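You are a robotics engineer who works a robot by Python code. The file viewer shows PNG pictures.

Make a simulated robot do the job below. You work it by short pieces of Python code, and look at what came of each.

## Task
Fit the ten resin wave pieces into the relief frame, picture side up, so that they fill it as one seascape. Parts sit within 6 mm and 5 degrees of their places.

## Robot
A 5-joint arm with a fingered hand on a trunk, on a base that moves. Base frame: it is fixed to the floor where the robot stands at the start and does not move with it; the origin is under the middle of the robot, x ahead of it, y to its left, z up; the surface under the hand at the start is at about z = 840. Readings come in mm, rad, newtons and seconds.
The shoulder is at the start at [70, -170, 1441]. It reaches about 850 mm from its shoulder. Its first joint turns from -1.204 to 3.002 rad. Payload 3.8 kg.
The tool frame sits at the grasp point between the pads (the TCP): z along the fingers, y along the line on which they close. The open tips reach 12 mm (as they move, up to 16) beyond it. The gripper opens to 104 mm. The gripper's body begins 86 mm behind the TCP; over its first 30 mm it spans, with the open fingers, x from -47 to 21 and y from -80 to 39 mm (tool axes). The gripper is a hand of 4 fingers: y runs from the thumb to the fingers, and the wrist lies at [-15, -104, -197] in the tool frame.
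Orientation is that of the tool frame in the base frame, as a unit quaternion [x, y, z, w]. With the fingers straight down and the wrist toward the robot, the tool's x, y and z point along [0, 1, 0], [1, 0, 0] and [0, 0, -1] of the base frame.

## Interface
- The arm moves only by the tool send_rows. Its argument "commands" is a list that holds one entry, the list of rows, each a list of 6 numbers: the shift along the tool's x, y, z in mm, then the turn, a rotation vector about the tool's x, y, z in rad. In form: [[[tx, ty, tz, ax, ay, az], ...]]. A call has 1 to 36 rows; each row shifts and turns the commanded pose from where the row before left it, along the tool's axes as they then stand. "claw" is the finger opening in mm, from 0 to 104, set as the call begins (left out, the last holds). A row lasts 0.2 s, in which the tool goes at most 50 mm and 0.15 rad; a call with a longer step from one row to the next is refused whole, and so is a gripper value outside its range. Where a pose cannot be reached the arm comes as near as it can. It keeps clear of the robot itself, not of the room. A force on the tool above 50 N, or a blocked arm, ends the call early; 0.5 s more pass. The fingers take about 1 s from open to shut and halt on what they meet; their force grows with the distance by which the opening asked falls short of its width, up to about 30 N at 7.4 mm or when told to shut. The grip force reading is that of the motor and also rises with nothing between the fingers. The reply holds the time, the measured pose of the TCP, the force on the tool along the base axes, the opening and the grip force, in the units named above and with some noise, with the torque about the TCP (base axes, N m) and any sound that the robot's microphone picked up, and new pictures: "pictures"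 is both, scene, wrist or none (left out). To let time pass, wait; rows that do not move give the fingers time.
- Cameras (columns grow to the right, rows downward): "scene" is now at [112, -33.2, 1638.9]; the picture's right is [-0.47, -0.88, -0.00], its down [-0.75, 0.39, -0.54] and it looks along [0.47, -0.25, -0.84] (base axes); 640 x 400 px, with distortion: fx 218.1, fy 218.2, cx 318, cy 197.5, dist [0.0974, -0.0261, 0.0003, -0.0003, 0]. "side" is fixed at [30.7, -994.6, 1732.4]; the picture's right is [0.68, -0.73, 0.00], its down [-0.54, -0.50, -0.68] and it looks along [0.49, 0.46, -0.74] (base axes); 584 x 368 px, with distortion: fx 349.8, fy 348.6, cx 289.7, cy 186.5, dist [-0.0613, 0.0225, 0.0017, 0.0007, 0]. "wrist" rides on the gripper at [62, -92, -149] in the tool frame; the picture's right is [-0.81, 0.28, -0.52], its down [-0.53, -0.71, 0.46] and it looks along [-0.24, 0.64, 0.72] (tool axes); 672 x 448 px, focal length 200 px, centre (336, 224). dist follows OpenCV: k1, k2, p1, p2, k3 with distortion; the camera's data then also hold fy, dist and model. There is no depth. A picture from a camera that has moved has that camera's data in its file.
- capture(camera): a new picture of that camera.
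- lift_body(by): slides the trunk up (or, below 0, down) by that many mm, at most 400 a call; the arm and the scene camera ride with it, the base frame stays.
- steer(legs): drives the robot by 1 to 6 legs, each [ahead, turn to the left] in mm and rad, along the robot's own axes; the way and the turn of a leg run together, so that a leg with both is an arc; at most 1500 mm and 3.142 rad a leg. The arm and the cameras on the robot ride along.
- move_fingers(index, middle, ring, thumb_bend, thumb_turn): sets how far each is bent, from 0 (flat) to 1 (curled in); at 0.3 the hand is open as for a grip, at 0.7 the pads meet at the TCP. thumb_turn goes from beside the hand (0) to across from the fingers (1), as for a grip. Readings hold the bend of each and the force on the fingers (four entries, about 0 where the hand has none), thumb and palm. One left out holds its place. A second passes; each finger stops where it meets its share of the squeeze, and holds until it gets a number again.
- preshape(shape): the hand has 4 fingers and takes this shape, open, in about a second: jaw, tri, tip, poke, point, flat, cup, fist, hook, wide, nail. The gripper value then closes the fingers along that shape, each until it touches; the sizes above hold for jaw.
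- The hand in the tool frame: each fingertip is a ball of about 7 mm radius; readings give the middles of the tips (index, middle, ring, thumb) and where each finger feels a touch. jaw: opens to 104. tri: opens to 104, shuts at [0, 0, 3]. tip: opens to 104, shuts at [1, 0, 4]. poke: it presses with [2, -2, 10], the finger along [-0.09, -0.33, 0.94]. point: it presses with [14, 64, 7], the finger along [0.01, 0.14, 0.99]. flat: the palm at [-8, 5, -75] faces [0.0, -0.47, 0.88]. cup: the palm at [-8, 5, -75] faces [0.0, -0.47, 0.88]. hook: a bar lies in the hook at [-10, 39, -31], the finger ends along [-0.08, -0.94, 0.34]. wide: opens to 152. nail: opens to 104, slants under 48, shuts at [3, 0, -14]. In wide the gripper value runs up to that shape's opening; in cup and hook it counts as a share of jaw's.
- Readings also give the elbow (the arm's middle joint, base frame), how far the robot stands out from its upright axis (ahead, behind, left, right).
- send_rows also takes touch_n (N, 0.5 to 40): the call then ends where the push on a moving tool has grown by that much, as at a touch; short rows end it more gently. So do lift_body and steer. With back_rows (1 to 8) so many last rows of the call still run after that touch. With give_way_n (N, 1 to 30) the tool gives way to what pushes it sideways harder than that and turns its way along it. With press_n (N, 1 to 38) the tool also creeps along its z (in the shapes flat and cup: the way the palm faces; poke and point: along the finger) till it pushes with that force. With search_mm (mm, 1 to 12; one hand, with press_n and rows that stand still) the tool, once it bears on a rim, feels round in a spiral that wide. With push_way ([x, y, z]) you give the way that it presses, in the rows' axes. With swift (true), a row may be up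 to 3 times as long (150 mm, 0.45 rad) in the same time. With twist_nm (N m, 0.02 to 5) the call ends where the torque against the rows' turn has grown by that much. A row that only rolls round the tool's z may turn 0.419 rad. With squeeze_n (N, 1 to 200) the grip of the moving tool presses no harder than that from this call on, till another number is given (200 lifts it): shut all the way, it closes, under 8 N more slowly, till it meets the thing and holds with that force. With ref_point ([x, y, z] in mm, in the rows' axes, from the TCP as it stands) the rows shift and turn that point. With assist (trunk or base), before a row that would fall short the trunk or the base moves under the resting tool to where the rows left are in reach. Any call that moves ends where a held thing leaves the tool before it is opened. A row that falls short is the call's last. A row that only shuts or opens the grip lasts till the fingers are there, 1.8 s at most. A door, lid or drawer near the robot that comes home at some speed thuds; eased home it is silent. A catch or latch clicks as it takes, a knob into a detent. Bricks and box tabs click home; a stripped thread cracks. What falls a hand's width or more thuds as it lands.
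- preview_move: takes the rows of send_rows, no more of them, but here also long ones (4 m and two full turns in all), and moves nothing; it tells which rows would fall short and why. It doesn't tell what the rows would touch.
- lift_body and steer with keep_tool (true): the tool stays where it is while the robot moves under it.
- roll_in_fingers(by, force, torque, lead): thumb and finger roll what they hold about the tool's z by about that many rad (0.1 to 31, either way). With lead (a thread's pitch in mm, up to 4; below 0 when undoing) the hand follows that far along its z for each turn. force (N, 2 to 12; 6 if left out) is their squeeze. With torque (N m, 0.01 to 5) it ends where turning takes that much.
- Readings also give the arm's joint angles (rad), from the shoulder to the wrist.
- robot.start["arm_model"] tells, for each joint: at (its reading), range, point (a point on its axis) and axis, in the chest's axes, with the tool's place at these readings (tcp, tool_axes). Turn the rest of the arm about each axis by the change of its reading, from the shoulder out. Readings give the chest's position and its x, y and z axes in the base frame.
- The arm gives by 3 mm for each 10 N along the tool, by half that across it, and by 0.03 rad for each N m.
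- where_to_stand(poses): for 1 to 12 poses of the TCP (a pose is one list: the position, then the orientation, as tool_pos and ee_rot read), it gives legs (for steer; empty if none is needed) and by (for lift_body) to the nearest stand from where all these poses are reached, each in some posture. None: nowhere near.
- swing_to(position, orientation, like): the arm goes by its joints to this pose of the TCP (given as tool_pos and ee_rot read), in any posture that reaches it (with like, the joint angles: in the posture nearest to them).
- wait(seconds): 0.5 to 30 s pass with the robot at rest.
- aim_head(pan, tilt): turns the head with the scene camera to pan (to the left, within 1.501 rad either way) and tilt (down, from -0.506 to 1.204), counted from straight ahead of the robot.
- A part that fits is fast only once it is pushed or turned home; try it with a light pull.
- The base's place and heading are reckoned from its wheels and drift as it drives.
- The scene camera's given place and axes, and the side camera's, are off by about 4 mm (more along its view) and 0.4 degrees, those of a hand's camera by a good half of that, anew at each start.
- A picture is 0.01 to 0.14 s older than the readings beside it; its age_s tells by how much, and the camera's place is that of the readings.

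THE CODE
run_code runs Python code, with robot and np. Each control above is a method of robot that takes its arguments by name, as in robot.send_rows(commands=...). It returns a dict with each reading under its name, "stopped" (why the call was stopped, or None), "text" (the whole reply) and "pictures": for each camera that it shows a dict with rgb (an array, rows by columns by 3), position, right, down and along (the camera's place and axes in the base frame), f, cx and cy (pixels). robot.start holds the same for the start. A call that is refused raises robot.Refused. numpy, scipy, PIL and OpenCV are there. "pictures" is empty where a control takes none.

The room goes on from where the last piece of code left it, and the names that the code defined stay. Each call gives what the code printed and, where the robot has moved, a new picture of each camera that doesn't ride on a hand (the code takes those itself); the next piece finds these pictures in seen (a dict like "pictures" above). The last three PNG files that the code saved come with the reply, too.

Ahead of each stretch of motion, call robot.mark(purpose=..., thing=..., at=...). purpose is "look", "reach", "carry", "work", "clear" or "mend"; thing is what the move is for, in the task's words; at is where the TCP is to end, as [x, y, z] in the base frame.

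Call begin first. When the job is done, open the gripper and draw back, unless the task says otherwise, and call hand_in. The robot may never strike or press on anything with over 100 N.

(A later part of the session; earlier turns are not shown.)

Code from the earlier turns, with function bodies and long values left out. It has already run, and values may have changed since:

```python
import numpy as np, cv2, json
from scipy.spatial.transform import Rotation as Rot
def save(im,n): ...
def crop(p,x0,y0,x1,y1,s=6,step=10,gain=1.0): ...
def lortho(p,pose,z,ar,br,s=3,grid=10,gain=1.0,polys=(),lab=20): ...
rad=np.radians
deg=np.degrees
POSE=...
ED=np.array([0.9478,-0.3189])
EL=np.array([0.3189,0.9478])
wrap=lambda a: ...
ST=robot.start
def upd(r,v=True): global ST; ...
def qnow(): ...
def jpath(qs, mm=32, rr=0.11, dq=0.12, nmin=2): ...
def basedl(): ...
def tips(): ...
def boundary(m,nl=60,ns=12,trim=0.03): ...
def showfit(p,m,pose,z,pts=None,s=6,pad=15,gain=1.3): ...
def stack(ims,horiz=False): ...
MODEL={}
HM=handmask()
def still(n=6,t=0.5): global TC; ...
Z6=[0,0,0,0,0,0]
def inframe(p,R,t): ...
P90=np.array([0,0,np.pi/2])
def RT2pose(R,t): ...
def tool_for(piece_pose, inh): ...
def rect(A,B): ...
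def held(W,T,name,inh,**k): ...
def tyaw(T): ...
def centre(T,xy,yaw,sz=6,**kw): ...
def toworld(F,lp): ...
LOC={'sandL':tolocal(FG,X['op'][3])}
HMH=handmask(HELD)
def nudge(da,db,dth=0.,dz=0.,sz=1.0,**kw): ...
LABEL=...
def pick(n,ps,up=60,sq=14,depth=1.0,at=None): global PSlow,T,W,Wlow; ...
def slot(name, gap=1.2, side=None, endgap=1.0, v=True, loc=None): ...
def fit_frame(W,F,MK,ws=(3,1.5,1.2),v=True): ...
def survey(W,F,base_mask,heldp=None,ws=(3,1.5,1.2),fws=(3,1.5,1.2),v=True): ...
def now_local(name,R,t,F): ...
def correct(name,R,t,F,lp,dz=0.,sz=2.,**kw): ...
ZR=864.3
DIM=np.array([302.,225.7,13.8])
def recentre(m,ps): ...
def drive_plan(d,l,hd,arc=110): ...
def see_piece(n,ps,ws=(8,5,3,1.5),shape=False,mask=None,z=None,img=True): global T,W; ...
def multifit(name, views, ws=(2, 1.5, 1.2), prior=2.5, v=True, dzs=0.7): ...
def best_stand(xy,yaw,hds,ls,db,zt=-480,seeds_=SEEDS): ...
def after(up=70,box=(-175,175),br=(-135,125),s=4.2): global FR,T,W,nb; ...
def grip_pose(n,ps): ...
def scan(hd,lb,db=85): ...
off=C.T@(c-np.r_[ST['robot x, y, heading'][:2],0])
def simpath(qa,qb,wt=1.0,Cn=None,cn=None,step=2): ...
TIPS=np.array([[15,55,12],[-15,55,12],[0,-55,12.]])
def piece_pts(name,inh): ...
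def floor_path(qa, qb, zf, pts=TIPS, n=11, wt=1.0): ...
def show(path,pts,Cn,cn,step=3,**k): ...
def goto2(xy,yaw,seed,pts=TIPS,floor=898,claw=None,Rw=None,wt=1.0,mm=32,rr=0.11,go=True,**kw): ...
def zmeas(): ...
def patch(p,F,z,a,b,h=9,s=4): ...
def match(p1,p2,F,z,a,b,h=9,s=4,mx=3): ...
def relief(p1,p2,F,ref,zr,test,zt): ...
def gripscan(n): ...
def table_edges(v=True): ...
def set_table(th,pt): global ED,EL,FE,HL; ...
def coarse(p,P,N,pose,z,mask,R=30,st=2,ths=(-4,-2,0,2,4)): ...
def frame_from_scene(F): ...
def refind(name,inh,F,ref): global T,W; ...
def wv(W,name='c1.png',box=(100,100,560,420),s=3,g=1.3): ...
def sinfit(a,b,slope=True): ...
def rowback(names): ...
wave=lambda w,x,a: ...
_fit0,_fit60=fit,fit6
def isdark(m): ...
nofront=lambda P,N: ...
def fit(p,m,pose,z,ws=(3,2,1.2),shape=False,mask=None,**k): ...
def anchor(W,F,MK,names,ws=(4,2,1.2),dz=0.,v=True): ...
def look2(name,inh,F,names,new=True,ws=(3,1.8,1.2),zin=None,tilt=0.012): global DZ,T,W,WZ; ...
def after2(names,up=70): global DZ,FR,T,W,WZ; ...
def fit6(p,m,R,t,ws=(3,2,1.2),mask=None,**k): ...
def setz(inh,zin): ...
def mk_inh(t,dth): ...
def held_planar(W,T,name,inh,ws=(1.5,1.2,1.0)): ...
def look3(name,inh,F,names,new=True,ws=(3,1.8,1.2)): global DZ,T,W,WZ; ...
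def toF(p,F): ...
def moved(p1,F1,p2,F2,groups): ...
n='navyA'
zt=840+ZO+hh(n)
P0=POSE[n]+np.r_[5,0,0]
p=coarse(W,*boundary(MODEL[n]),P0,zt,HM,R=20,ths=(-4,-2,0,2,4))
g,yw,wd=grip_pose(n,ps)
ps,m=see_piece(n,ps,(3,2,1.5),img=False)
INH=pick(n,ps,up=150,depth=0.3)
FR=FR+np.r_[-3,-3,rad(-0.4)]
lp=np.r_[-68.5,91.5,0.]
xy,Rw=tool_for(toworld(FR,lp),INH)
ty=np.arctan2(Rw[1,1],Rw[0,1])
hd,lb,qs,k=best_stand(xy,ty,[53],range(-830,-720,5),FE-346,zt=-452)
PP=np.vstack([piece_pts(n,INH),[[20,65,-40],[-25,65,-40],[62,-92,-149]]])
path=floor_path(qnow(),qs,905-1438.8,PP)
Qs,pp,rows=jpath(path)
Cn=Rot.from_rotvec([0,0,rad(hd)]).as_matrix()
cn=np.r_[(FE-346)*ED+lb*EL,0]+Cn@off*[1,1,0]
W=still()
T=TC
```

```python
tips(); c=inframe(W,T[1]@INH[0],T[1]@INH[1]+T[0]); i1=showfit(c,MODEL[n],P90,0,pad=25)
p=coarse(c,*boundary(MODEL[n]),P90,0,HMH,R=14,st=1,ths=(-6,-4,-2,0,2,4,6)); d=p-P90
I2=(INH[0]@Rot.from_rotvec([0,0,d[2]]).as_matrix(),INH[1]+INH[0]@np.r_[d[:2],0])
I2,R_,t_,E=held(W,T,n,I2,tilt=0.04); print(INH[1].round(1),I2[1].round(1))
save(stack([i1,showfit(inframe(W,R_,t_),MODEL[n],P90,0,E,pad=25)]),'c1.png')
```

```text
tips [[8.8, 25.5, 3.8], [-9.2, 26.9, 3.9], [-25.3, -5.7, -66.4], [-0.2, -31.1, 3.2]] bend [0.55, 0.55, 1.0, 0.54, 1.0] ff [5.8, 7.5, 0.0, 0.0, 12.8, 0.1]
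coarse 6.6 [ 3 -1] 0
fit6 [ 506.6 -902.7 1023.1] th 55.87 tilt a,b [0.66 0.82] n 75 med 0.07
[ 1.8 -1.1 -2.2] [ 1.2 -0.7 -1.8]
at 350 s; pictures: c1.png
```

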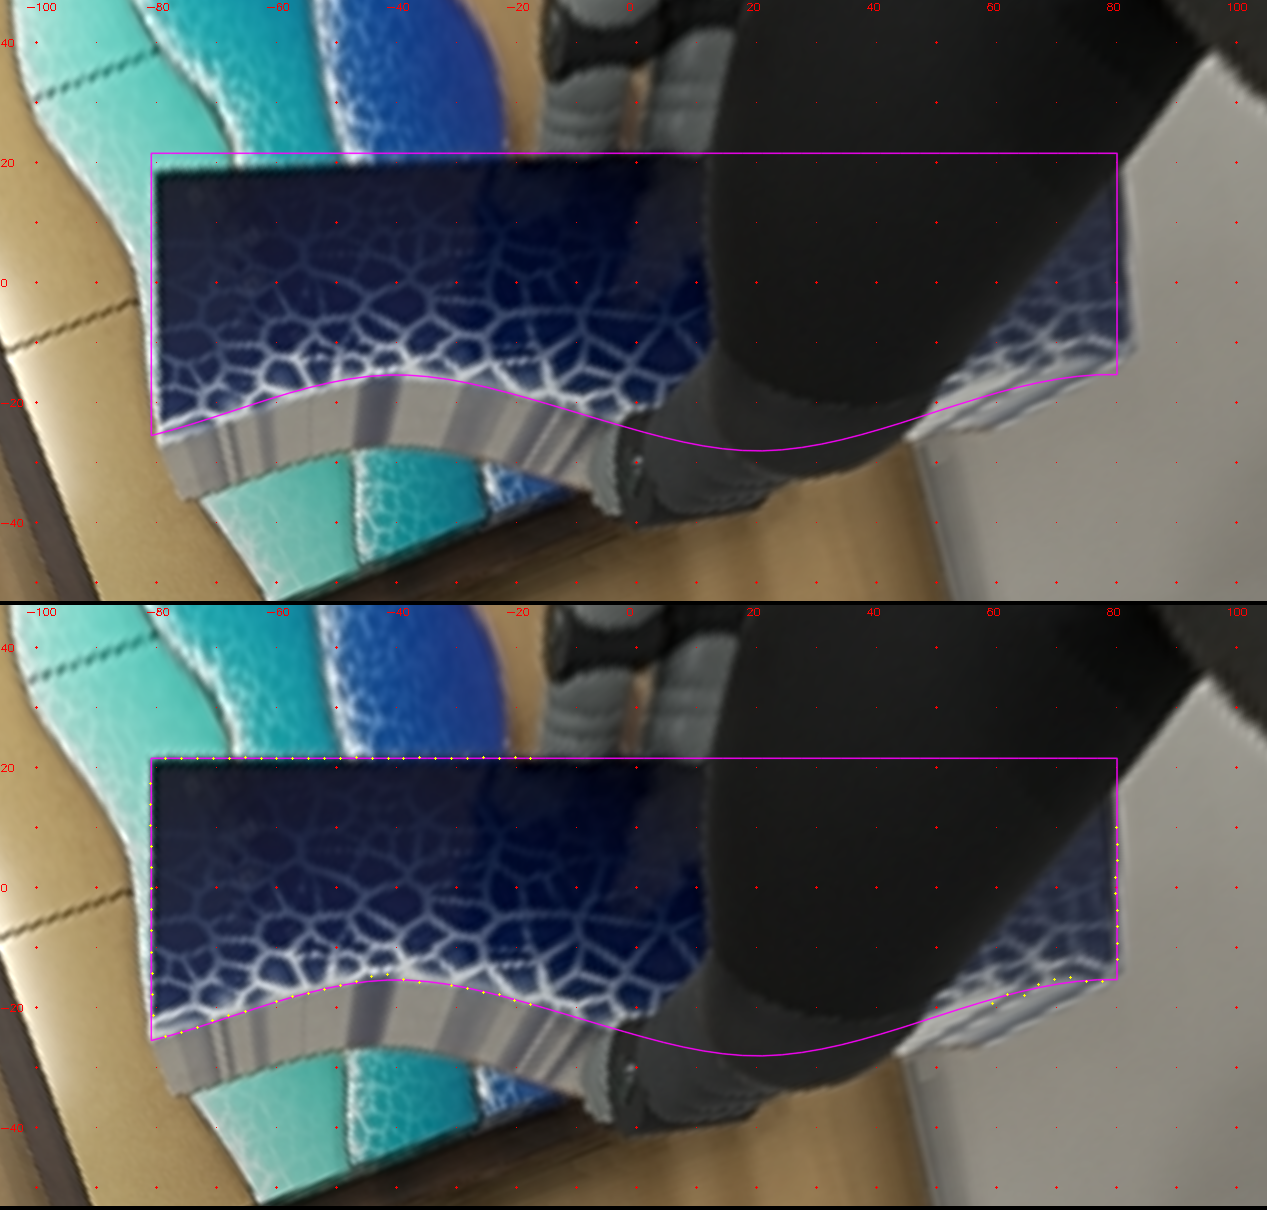

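```python
INH=I2; INH,R_,t_,FR,nb=refind(n,INH,FR,['mintL','mintS'])
DZ=0.; INH,R_,t_,FR,L=look2(n,INH,FR,['blueL','blueS','tealL'],new=False,zin=-2.0)
xy,Rw=tool_for(toworld(FR,lp),INH)
goto2(xy,0,qs,piece_pts(n,INH),floor=903,Rw=Rw,rr=0.09)
upd(robot.lift_body(by=float(925-ST['tool_pos'][2])))
INH,R_,t_,FR,L=look2(n,INH,FR,['blueL','blueS'],ws=(6,3,1.8,1.2),zin=-2.0); wv(W)
```

```text
fit6 [ 506.9 -902.4 1022.8] th 55.88 tilt a,b [0.73 1.01] n 75 med 0.07
coarse 9.9 [ 8 -4] -1
frame [ 535.1 -747.6] -13.97 {'Lo': (17, 0.48), 'Ro': (49, 0.03), 'Fo': (70, 0.12), 'Bo': (17, 0.28)}
   sandL [-56.5 -89.3] 0.32 ends [-149.8   37.1] n 137 moved [-0.  -0.7] 0.45
   sandS [ 95.4 -86.5] 0.29 ends [ 39.5 151.2] n 103 moved [ 0.7 -0.3] -0.12
   mintL [ 58.4 -44.6] 1.0 ends [-35.  151.3] n 75 moved [0.9 0. ] 0.25
   mintS [-95.1 -43.3] -0.99 ends [-151.3  -38.3] n 119 moved [-1.8 -0.2] 0.72
   tealL [-62.5   1.4] -0.61 ends [-150.4   24.9] n 106 moved [-0.8  0.6] -0.46
   tealS [88.1  0.3] 0.36 ends [ 27.4 151.3] n 30 moved [ 1.8 -0.4] 0.56
   blueL [52.  47.1] 0.83 ends [-48.1 149.8] n 35 moved [0.7 1.3] 0.83
   blueS [-104.    45.4] 0.27 ends [-150.8  -51.5] n 83 moved [-0.8  0.3] 0.27
fit6 [ 506.9 -902.5 1023. ] th 55.92 tilt a,b [0.6  0.85] n 76 med 0.07
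frame [ 535.2 -747.9] -13.99 dz -1.1 {'Lo': (15, -0.65), 'Ro': (50, 0.05), 'Fo': (70, 0.11), 'Bo': (14, -0.68), 'blueL': (44, 0.25), 'blueS': (118, 0.24), 'tealL': (108, 0.48)}
   blueL [53.8 45.6] 0.26 ends [-46.3 151.5] moved [ 2.5 -0.2] 0.26
   blueS [-102.9   44.5] 0.08 ends [-149.7  -50.4] moved [ 0.3 -0.6] 0.08
   tealL [-61.2   0.6] -0.26 ends [-149.    26.2] moved [ 0.5 -0.2] -0.11
  inh [ 1.2 -0.7 -1.8] true tcp z 1020.1 F [-0.1, 0.4, -2.4] now [156.8  10.1] 69.92 ends [ 75.9 236.9]
   top  right [-47.8 -13.2] back [20.4  4.5 -5.8  1.5 30.2 54.8 54.2] left [42.1 -2.1] z [1020.7 1022.5]
   bot  right [-47.6 -12.9] back [20.   4.4 -6.1  1.1 29.8 54.5 54.6] left [42.4 -1.8] z [992.7 994.5]
[ 0.78  0.65  0.52 -0.93  0.79] {'z': -433, 'sv': np.float64(0.114), 'mg': np.float64(0.48), 'el': 263} rows 28 lowest 902 max tilt 14.9 end z 1007
t 356.4 stop None tcp [641.4, -705.5, 1006.6] yaw/tilt [-14.79, 0.34, 0.12] F [0.8, -0.4, -2.2] w 40.3 14.1 base [-196.9, -771.5, 0.914] chestz 1440.1
t 357.9 stop None tcp [640.1, -705.6, 925.6] yaw/tilt [-14.7, 0.34, 0.12] F [-0.2, 0.0, -3.7] w 40.3 14.2 base [-196.9, -771.5, 0.914] chestz 1359.5
fit6 [ 642.1 -704.2  928.3] th -13.55 tilt a,b [ 1.02 -4.31] n 68 med 0.08
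frame [ 535.7 -748.5] -13.73 dz -1.9 {'Lo': (41, 0.0), 'Ro': (11, -1.37), 'Bo': (10, -0.18), 'blueL': (118, 0.13), 'blueS': (132, 0.02)}
   blueL [50.9 46. ] 0.11 ends [-49.2 148.6] moved [-0.4  0.2] 0.11
   blueS [-103.2   45.3] 0.1 ends [-150.   -50.7] moved [0.  0.2] 0.1
  inh [ 1.2  0.5 -2.1] true tcp z 924.3 F [-0.3, -0.1, -2.3] now [-68.1  91.7] 0.18 ends [-148.9   12. ]
   top  front [3.3 3.3 3.7 4.1 3.2 2.4 4.5] back [-1.7 -1.6 -1.6 -1.5 -1.4 -1.3 -1.2] left [1.8 1.8] z [926.9 929. ]
   bot  front [1.1 1.1 1.7 2.3 1.  0.4 2.5] back [0.4 0.5 0.5 0.6 0.7 0.8 0.9] left [2.3 2.3] z [898.9 901.1]
at 358 s; pictures: scene, side, c1.png
```

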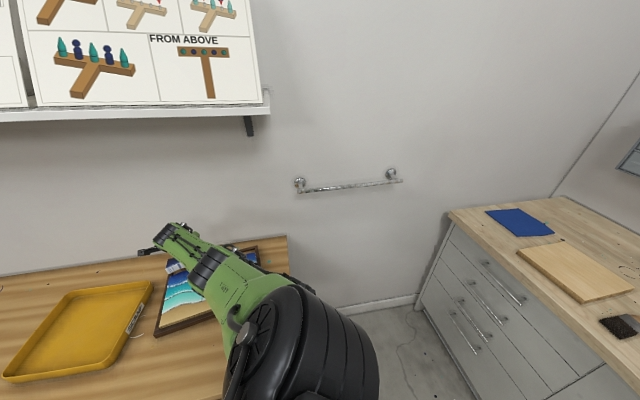

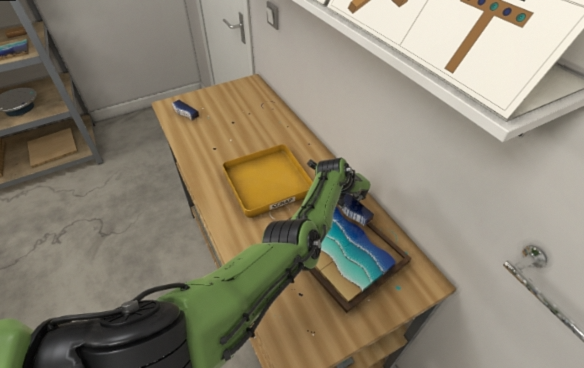

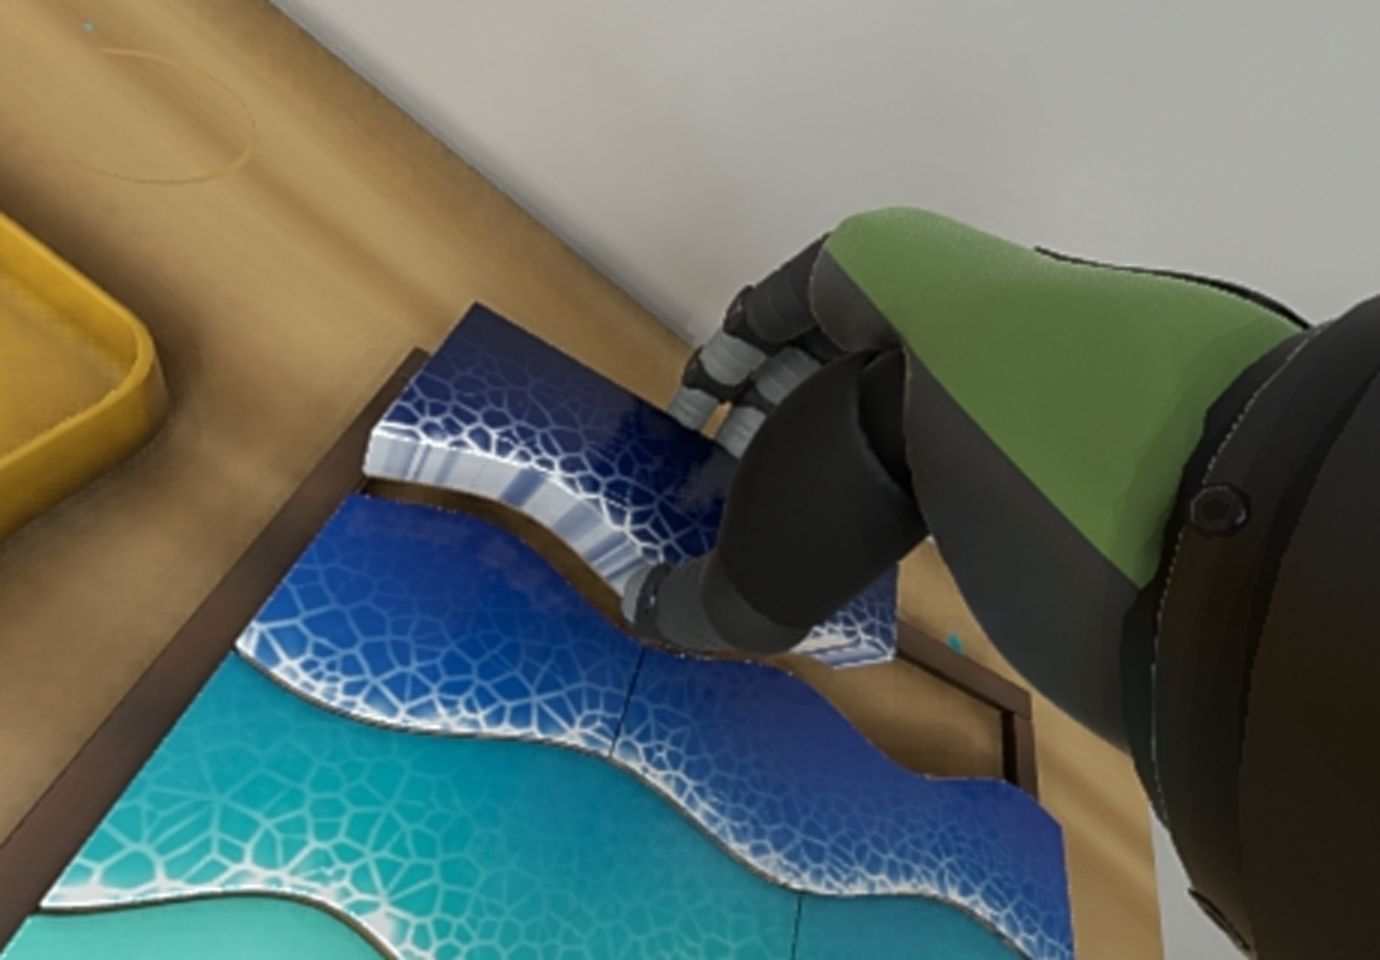

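```python
I0=mk_inh(INH[1],deg(wrap(RT2pose(R_,t_)[2]-tyaw(T)))); I0,R0_,t0_,E=held(W,T,n,I0,tilt=0.004,zs=0.4,keep=nofront); print(I0[1].round(1))
c=inframe(W,R0_,t0_); save(stack([showfit(c,MODEL[n],P90,0,E),showfit(c,MODEL[n],P90,-29)]),'c1.png')
```

```text
fit6 [ 640.4 -704.4  928.6] th -12.93 tilt a,b [ 0.07 -0.03] n 45 med 0.04
[ 0.6 -1.1 -2.5]
at 358 s; pictures: c1.png
```

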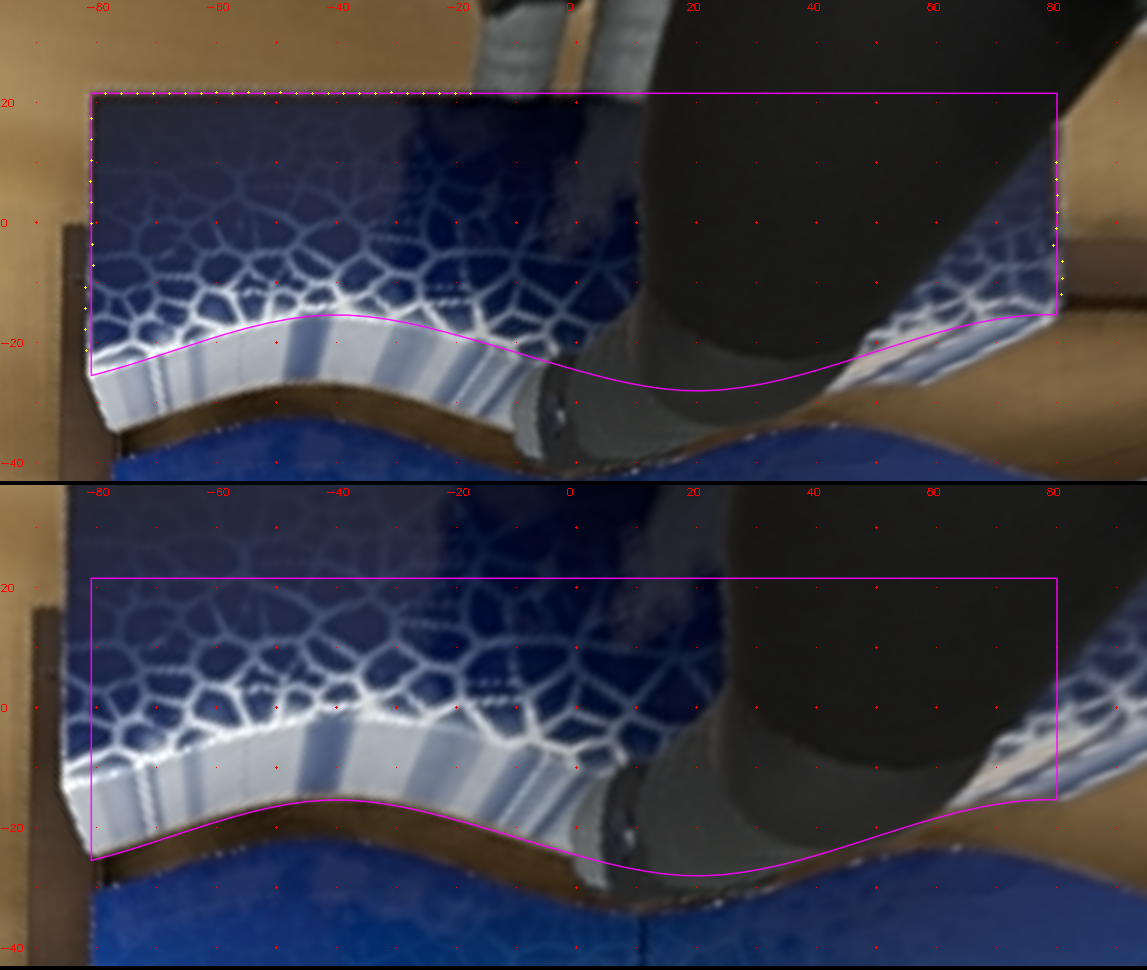

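```python
def held_planar(W,T,name,inh,ws=(2,1.5,1.2)):
    c=inframe(W,T[1]@inh[0],T[1]@inh[1]+T[0]); p,_,_,E=_fit0(c,MODEL[name],P90,0,ws,False,HMH,v=False,keep=lambda P,N:(N[:,1]>-0.5)&((N[:,1]>0.5)|(P[:,1]>-8))); d=p-P90
    print('  in hand moved',d[:2].round(2),round(deg(d[2]),2),'n',len(E))
    return (inh[0]@Rot.from_rotvec([0,0,d[2]]).as_matrix(),inh[1]+inh[0]@np.r_[d[:2],0]),E
INH,R_,t_,FR,L=look3(n,I0,FR,['blueL','blueS'],new=False)
```

```text
in hand moved [0.03 0.03] 0.04 n 39
frame [ 535.7 -748.5] -13.76 dz -1.9 {'Lo': (48, -0.01), 'Ro': (12, -1.43), 'Bo': (10, -0.15), 'blueL': (120, 0.15), 'blueS': (125, 0.03)}
   blueL [50.9 46. ] 0.13 ends [-49.2 148.6] moved [-0.4  0.2] 0.13
   blueS [-103.2   45.2] 0.16 ends [-150.   -50.7] moved [0.  0.1] 0.16
  inh [ 0.5 -1.  -2.5] true tcp z 924.3 F [-0.3, -0.1, -2.3] now [-67.7  91.3] 0.86 ends [-148.6   12.4]
   top  front [0.6 0.9 2.  2.9 1.7 1.2 4. ] back [-1.2 -0.8 -0.4  0.   0.4  0.8  1.3] left [2.1 2.8] z [926.7 926.8]
   bot  front [0.6 0.9 2.  2.8 1.7 1.2 3.9] back [-1.1 -0.8 -0.3  0.   0.5  0.8  1.3] left [2.1 2.8] z [898.7 898.8]
at 358 s; pictures: none, as the robot has not moved
```

```python
nudge(-0.9,0.2,-0.8,0,sz=6)
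upd(robot.lift_body(by=float(897.0-DZ*0.7-ST['tool_pos'][2]),touch_n=3))
INH,R_,t_,FR,L=look3(n,INH,FR,['blueL','blueS']); wv(W)
```

```text
fine dz 3.7 tilt [ 0.22 -0.27] xy err [-0.  0.]
t 359.1 stop None tcp [641.5, -706.1, 928.7] yaw/tilt [-15.28, 0.34, 0.12] F [0.2, 0.3, -2.4] w 40.3 14.1 base [-196.9, -771.5, 0.914] chestz 1359.5
t 361.6 stop None tcp [641.5, -706.2, 899.1] yaw/tilt [-15.27, 0.32, -0.04] F [-0.3, 1.1, -2.2] w 40.3 14.4 base [-196.9, -771.5, 0.914] chestz 1331.3
  in hand moved [ 0.09 -0.03] 0.02 n 39
frame [ 534.7 -748.7] -13.95 dz 0.7 {'Lo': (47, -0.01), 'Ro': (5, -0.49), 'Bo': (5, -0.03), 'blueL': (112, 0.16), 'blueS': (71, -0.01)}
   blueL [51.3 45.9] 0.12 ends [-48.8 149. ] moved [-0.   0.1] 0.12
   blueS [-103.1   45. ] 0.17 ends [-149.9  -50.6] moved [ 0.1 -0.1] 0.17
  inh [ 0.4 -1.1 -2.5] true tcp z 898.6 F [-0.5, 0.2, -2.2] now [-67.6  90.9] 0.23 ends [-148.5   12.5]
   top  front [1.3 1.4 2.1 2.6 1.2 0.6 2.7] back [0.1 0.2 0.3 0.4 0.5 0.6 0.7] left [2.5 2.7] z [901.3 900.9]
   bot  front [1.3 1.3 2.  2.6 1.2 0.6 2.7] back [0.1 0.2 0.3 0.4 0.5 0.6 0.8] left [2.4 2.6] z [873.3 872.9]
at 362 s; pictures: scene, side, c1.png
```

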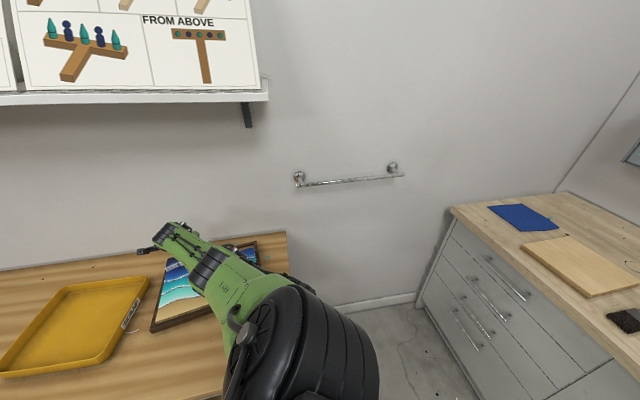

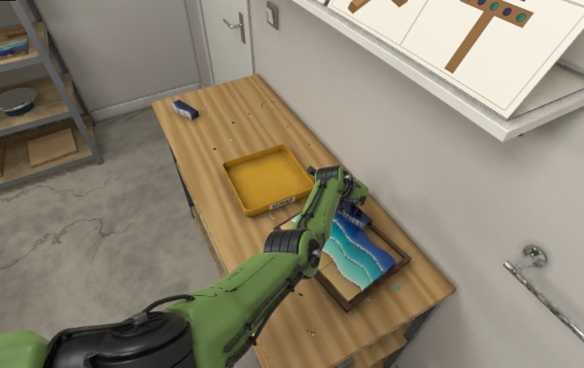

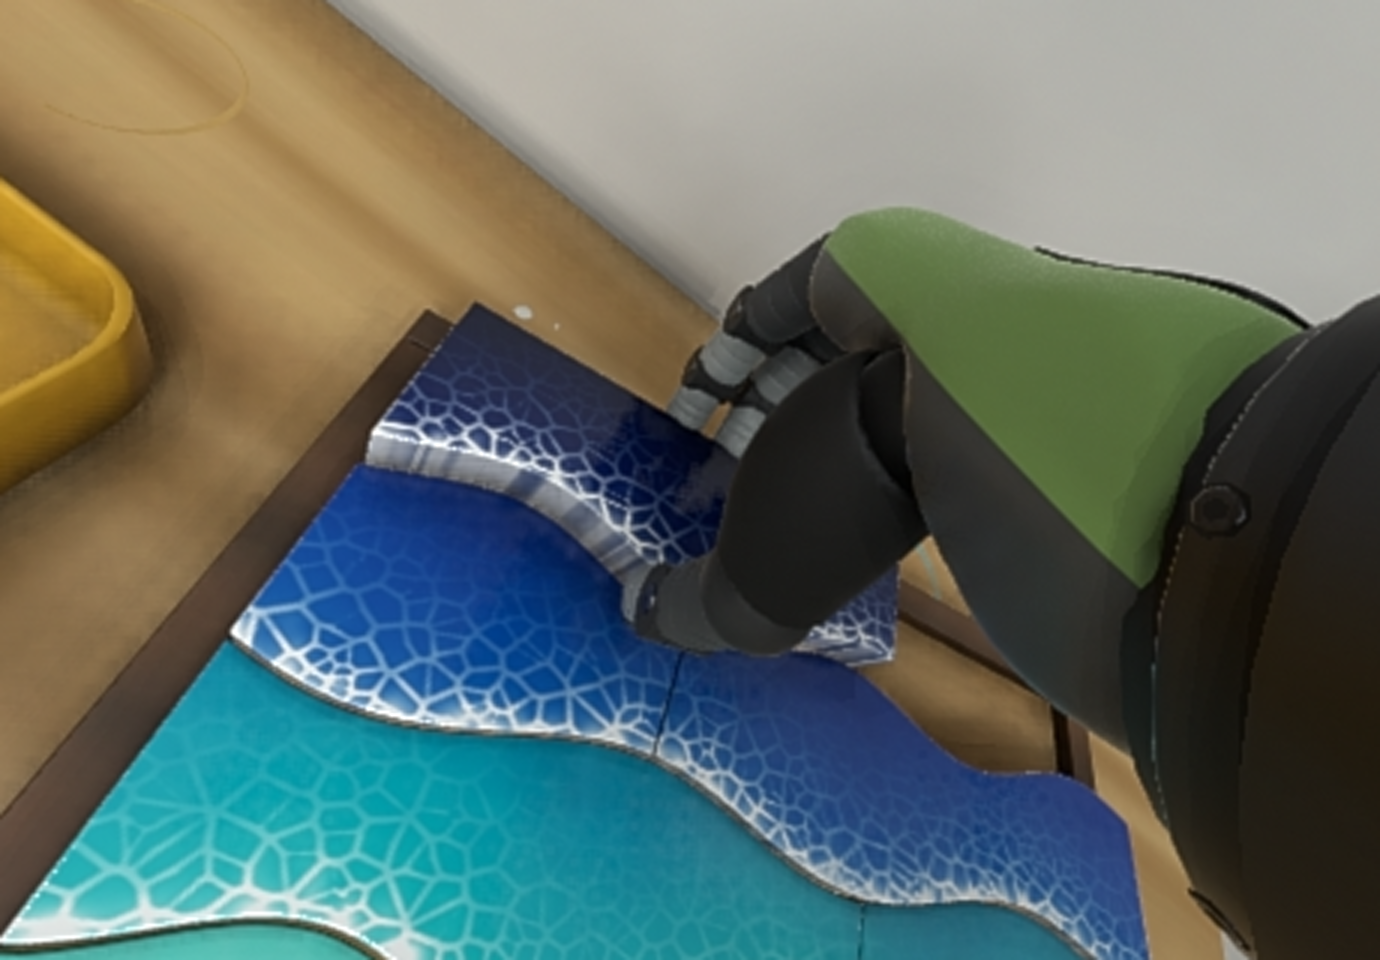

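```python
nudge(-1.7,-2.0,-0.15,-1.8,sz=0.4,touch_n=4)
INH,R_,t_,FR,L=look3(n,INH,FR,['blueL','blueS'])
save(stack([crop(W,200,190,280,280,8,0,1.5),crop(W,360,270,440,350,8,0,1.5)],True),'c2.png')
```

```text
fine dz -1.8 tilt [ 0.15 -0.18] xy err [-0.  0.]
t 363.0 stop None tcp [640.4, -705.4, 897.3] yaw/tilt [-15.53, 0.71, -0.18] F [-0.4, -0.1, -2.2] w 40.3 14.1 base [-196.9, -771.5, 0.914] chestz 1331.3
  in hand moved [-0.1  -0.05] 0.61 n 38
frame [ 536.3 -749.2] -13.98 dz -0.2 {'Lo': (47, -0.01), 'Ro': (4, -0.49), 'Bo': (5, 0.08), 'blueL': (106, 0.19), 'blueS': (70, -0.01)}
   blueL [51.1 45.9] 0.14 ends [-49.  148.9] moved [-0.2  0.1] 0.14
   blueS [-103.1   44.9] 0.11 ends [-149.9  -50.6] moved [ 0.1 -0.2] 0.11
  inh [ 0.5 -1.1 -2.5] true tcp z 897.0 F [0.0, 0.0, -2.5] now [-69.2  89.8] 0.74 ends [-150.1   10.9]
   top  front [0.  0.3 0.6 1.3 0.6 0.4 2.2] back [0.5 0.8 1.2 1.5 1.9 2.2 2.6] left [0.7 1.3] z [900.1 899. ]
   bot  front [-0.1  0.2  0.5  1.2  0.6  0.3  2.2] back [0.5 0.9 1.2 1.6 1.9 2.3 2.6] left [0.5 1.2] z [872.1 871. ]
at 364 s; pictures: scene, side, c2.png
```

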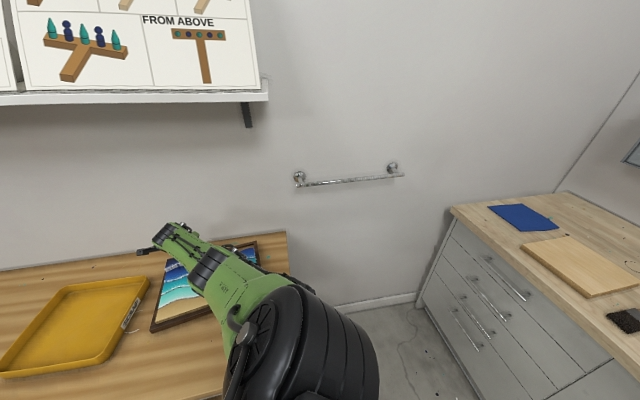

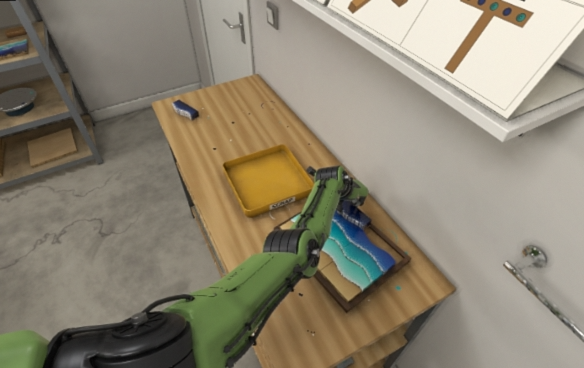

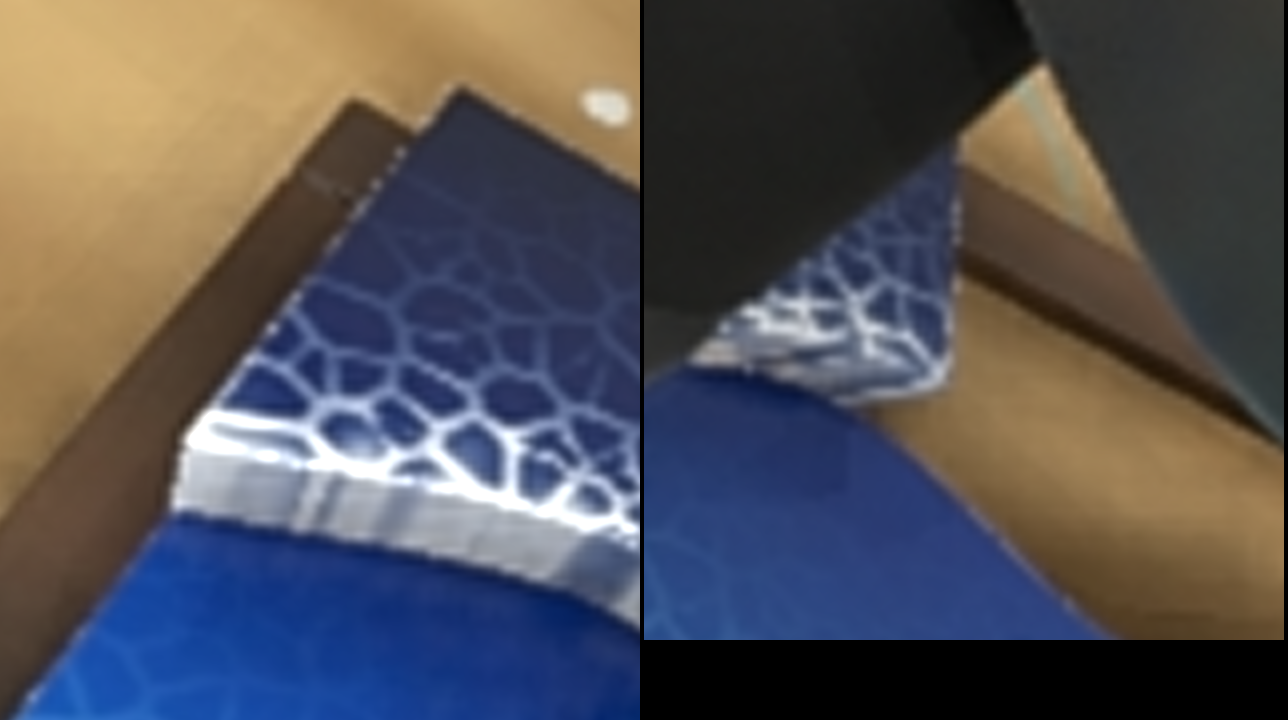

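```python
nudge(0.1,-1.2,-0.5,0,sz=0.4,touch_n=4)
INH,R_,t_,FR,L=look3(n,INH,FR,['blueL','blueS'])
```

```text
fine dz 0.0 tilt [ 0.08 -0.1 ] xy err [-0.  0.]
t 364.4 stop None tcp [640.6, -703.6, 898.4] yaw/tilt [-15.94, 0.71, -0.18] F [2.0, 0.0, -1.7] w 40.5 13.6 base [-196.9, -771.5, 0.914] chestz 1331.3
  in hand moved [0.01 0.38] 0.67 n 37
frame [ 533.8 -748.4] -13.91 dz 0.8 {'Lo': (47, 0.0), 'Bo': (5, 0.31), 'blueL': (103, 0.05), 'blueS': (53, -0.01)}
   blueL [51.  45.9] 0.29 ends [-49.1 148.7] moved [-0.3  0.1] 0.29
   blueS [-103.4   44.6] 0.23 ends [-150.2  -50.9] moved [-0.2 -0.5] 0.23
  inh [ 0.5 -0.7 -2.5] true tcp z 896.7 F [1.2, -0.9, -1.7] now [-69.4  89.4] 1.0 ends [-150.3   10.6]
   top  front [-0.3 -0.   0.5  1.3  0.6  0.3  2.3] back [0.5 0.9 1.4 1.9 2.4 2.8 3.3] left [0.4 1.3] z [900.  898.6]
   bot  front [-0.3 -0.1  0.3  1.1  0.5  0.3  2.2] back [0.6 1.  1.5 2.  2.5 2.9 3.4] left [0.2 1. ] z [872.  870.6]
at 365 s; pictures: scene, side
```

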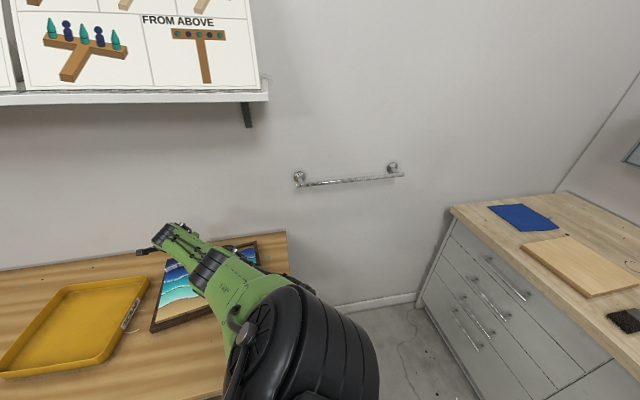

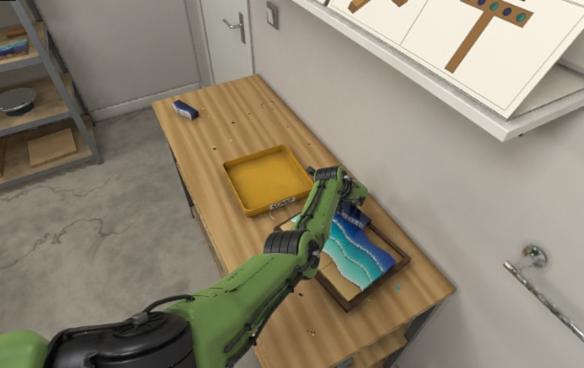

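```python
nudge(0.0,-1.5,-0.3,0,sz=0.4,touch_n=4)
INH,R_,t_,FR,L=look3(n,INH,FR,['blueL','blueS'])
hw,hb=DIM[0]/2,DIM[1]/2
save(stack([lortho(WZ,FR,ZR,(-175,-105),(60,135),6,gain=1.6,polys=[rect(hw,hb),rect(hw+DIM[2],hb+DIM[2])]),lortho(WZ,FR,ZR,(20,175),(60,135),6,gain=1.6,polys=[rect(hw,hb),rect(hw+DIM[2],hb+DIM[2])])],True),'c2.png')
```

```text
fine dz -0.0 tilt [ 0. -0.] xy err [-0.  0.]
t 365.5 stop None tcp [640.3, -703.2, 898.2] yaw/tilt [-16.1, 0.78, -0.27] F [2.2, -0.2, -1.6] w 39.8 13.8 base [-196.9, -771.5, 0.914] chestz 1331.3
  in hand moved [ 0.24 -0.06] 0.34 n 38
frame [ 535.5 -749.2] -13.9 dz -1.5 {'Lo': (47, -0.01), 'Bo': (4, 0.18), 'blueL': (101, 0.02), 'blueS': (24, 0.06)}
   blueL [50.  45.9] 0.57 ends [-50.1 147.7] moved [-1.3  0.1] 0.57
   blueS [-103.6   44.7] -0.33 ends [-150.4  -51.1] moved [-0.4 -0.4] -0.33
  inh [ 0.3 -0.8 -2.5] true tcp z 895.9 F [1.4, -1.1, -2.6] now [-69.9  88.9] 1.08 ends [-150.8   10.2]
   top  front [-0.2 -0.8 -0.2  0.8  0.6  0.3  2.3] back [0.9 1.3 1.9 2.3 2.9 3.3 3.9] left [-0.1  0.8] z [899.2 897.8]
   bot  front [ 0.1 -0.9 -0.4  0.6  0.4 -0.1  2.1] back [1.  1.5 2.  2.5 3.  3.5 4.1] left [-0.3  0.6] z [871.2 869.8]
at 366 s; pictures: scene, side, c2.png
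```

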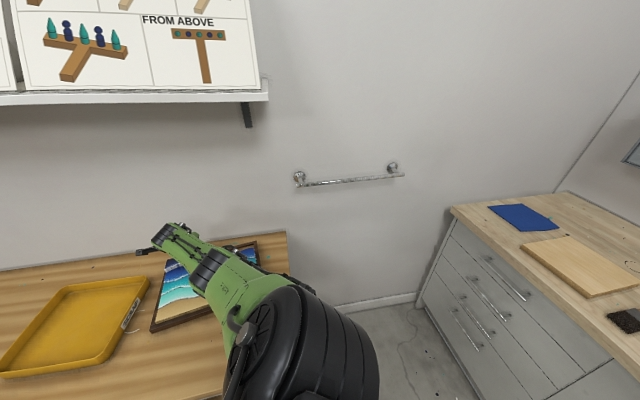

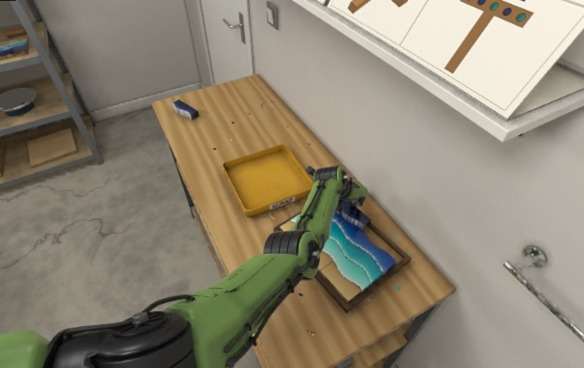

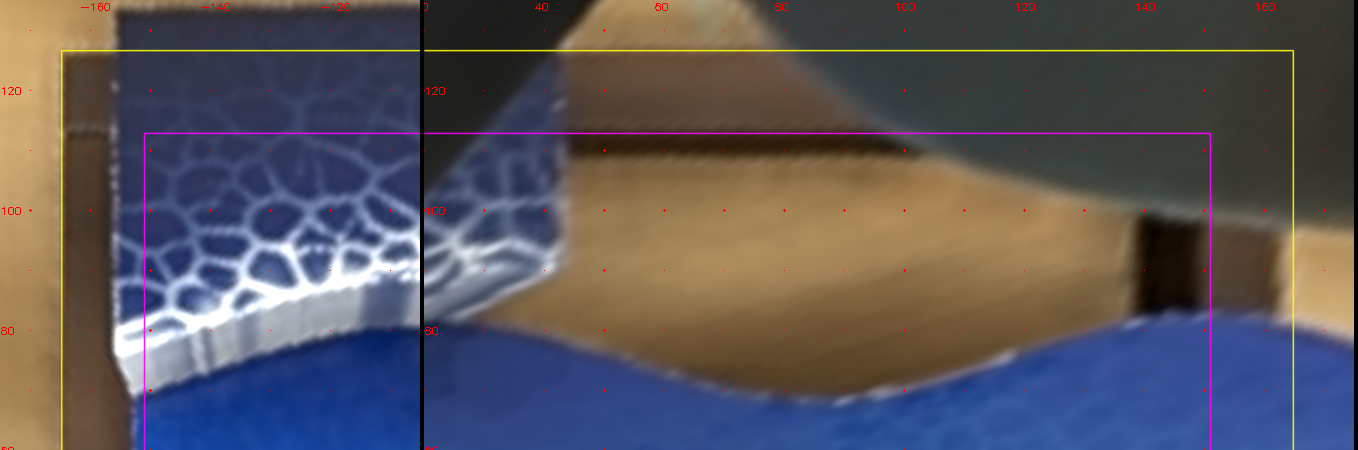

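```python
robot.mark(purpose='clear',thing=LABEL[n],at=[float(v) for v in np.array(ST['tool_pos'])+[0,0,65]])
upd(robot.send_rows(commands=[[Z6]],claw=62))
W=still(); T=TC; Wrel=W; wv(W)
save(stack([crop(W,200,190,280,280,8,0,1.5),crop(W,360,270,440,350,8,0,1.5)],True),'c2.png')
```

```text
t 367.6 stop None tcp [637.4, -702.7, 898.3] yaw/tilt [-16.26, 0.94, -0.3] F [0.0, 0.4, -0.2] w 64.4 0.0 base [-196.9, -771.5, 0.914] chestz 1331.3
at 368 s; pictures: scene, side, c1.png, c2.png
```

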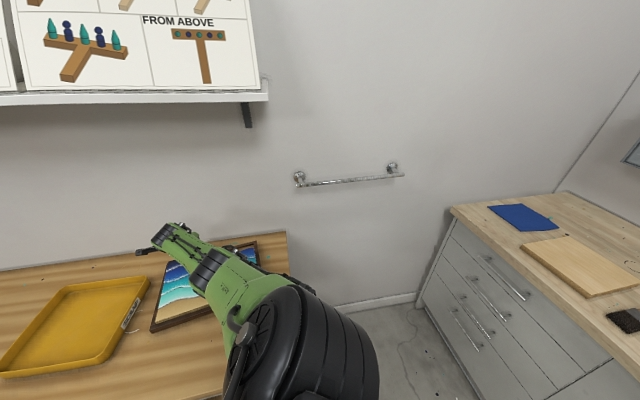

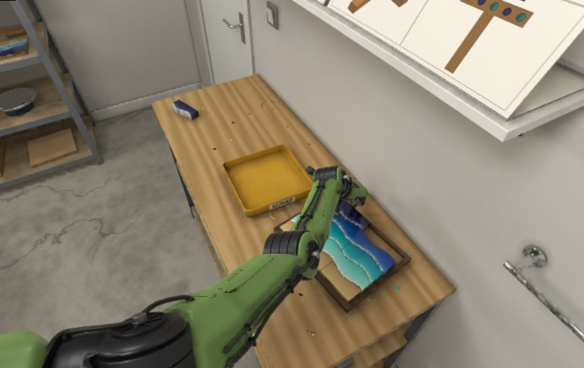

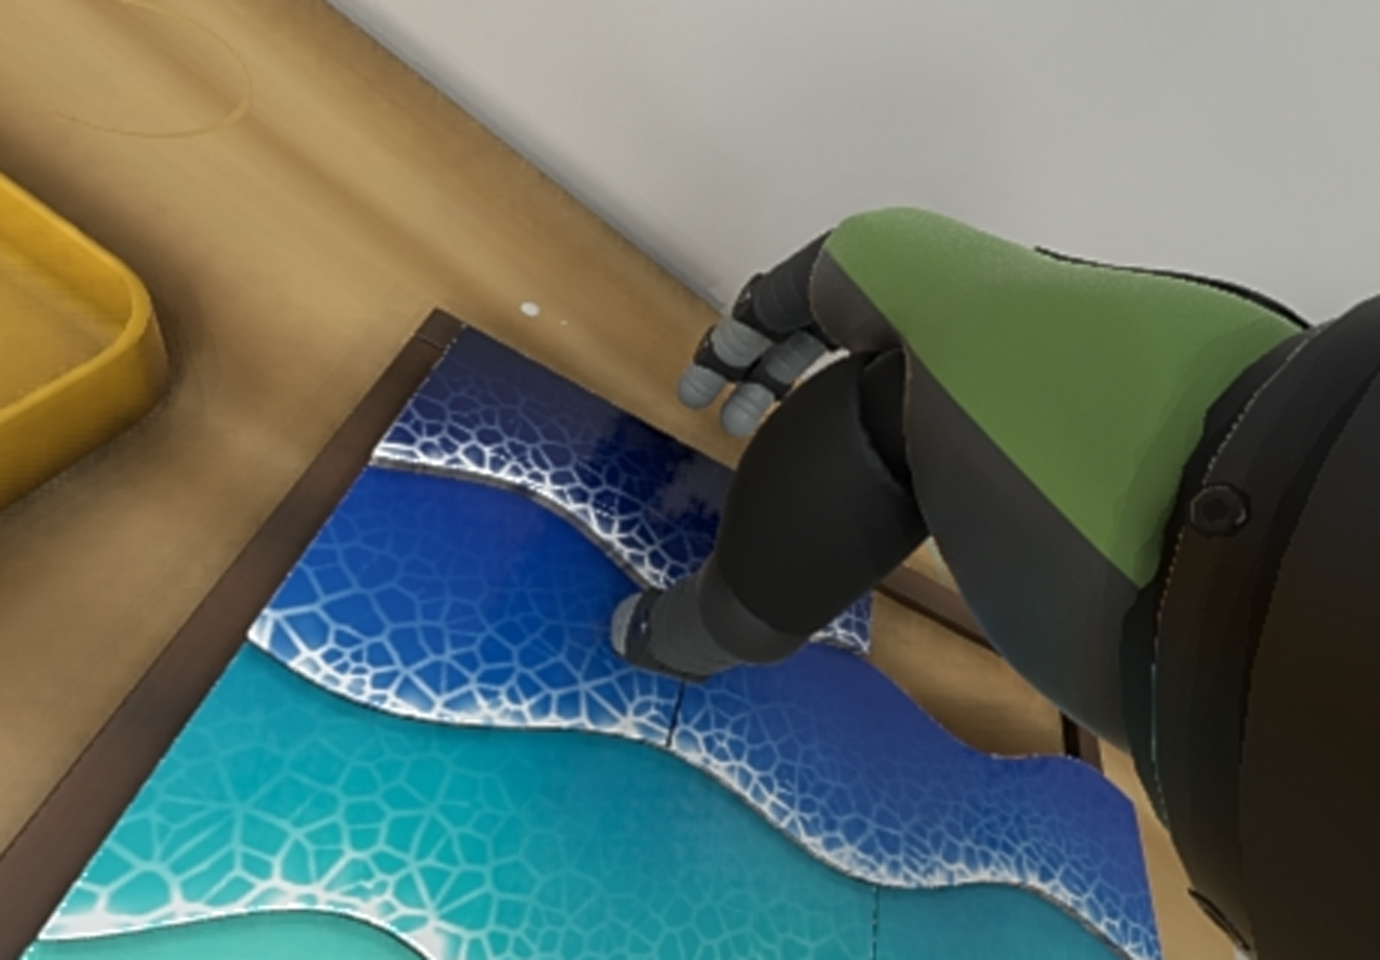

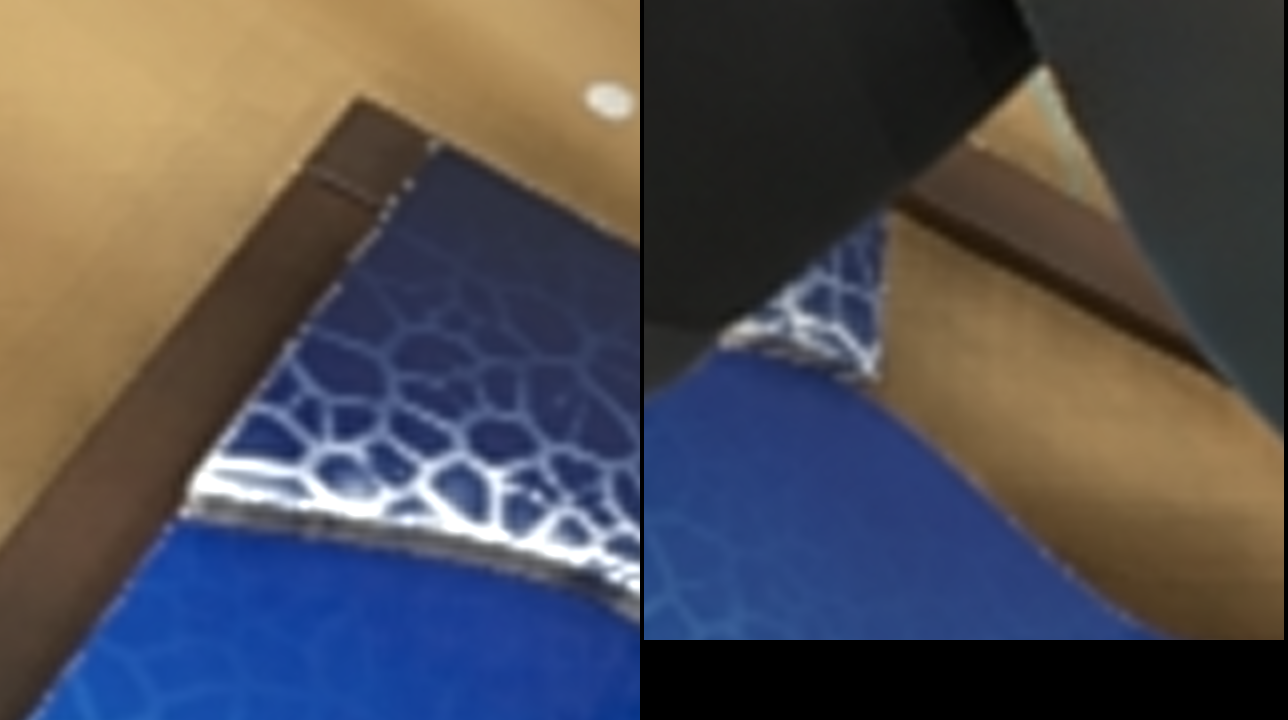

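```python
LOC['navyA']=np.r_[-69.3,89.6,rad(0.3)]; LOC['blueS']=np.r_[-103.3,44.6,0.]
after2(['tealL','blueL','blueS','navyA'],up=65)
relief(Wrel,W,FR,[(-138,30),(-138,42),(-122,28),(-122,40),(-105,32),(-85,36),(-65,38),(-35,40),(-10,33),(20,30),(45,32)],884.1,[(-138,78),(-138,88),(-122,84),(-108,84),(-108,94),(-92,82),(-78,80),(0,84)],887.1)
```

```text
t 369.4 stop None tcp [638.6, -702.5, 961.2] yaw/tilt [-16.26, 0.71, -0.18] F [0.2, -0.6, -0.3] w 63.8 0.3 base [-196.9, -771.5, 0.914] chestz 1392.6
frame [ 535.8 -748.3] -13.81 dz 0.2 {'Lo': (52, -0.02), 'Ro': (10, -1.02), 'Bo': (46, 0.04), 'tealL': (132, 0.08), 'blueL': (111, 0.19), 'blueS': (122, 0.0), 'navyA': (77, -0.03)}
   tealL [-62.    0.2] -0.12 ends [-149.9   25.3] moved [-0.3 -0.6] 0.03
   blueL [50.8 45.5] 0.65 ends [-49.3 148.6] moved [-0.5 -0.3] 0.65
   blueS [-103.7   46.4] -0.05 ends [-150.5  -51.2] moved [-0.4  1.8] -0.05
   navyA [-70.4  93.7] 0.09 ends [-151.3    9.7] moved [-1.1  4.1] -0.21
ref n 11 rms 0.042
[-138.   78.] dz -0.2 cross 0.05 sens 0.13 ncc 0.93
[-138.   88.] dz -0.7 cross 0.06 sens 0.15 ncc 0.88
[-122.   84.] dz -0.6 cross 0.06 sens 0.14 ncc 0.92
[-108.   84.] dz -0.3 cross 0.09 sens 0.14 ncc 0.91
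[-108.   94.] dz -0.1 cross 0.01 sens 0.16 ncc 0.88
[-92.  82.] dz 0.2 cross -0.04 sens 0.15 ncc 0.92
[-78.  80.] dz -0.2 cross 0.03 sens 0.16 ncc 0.89
at 370 s; pictures: scene, side, c2.png
```

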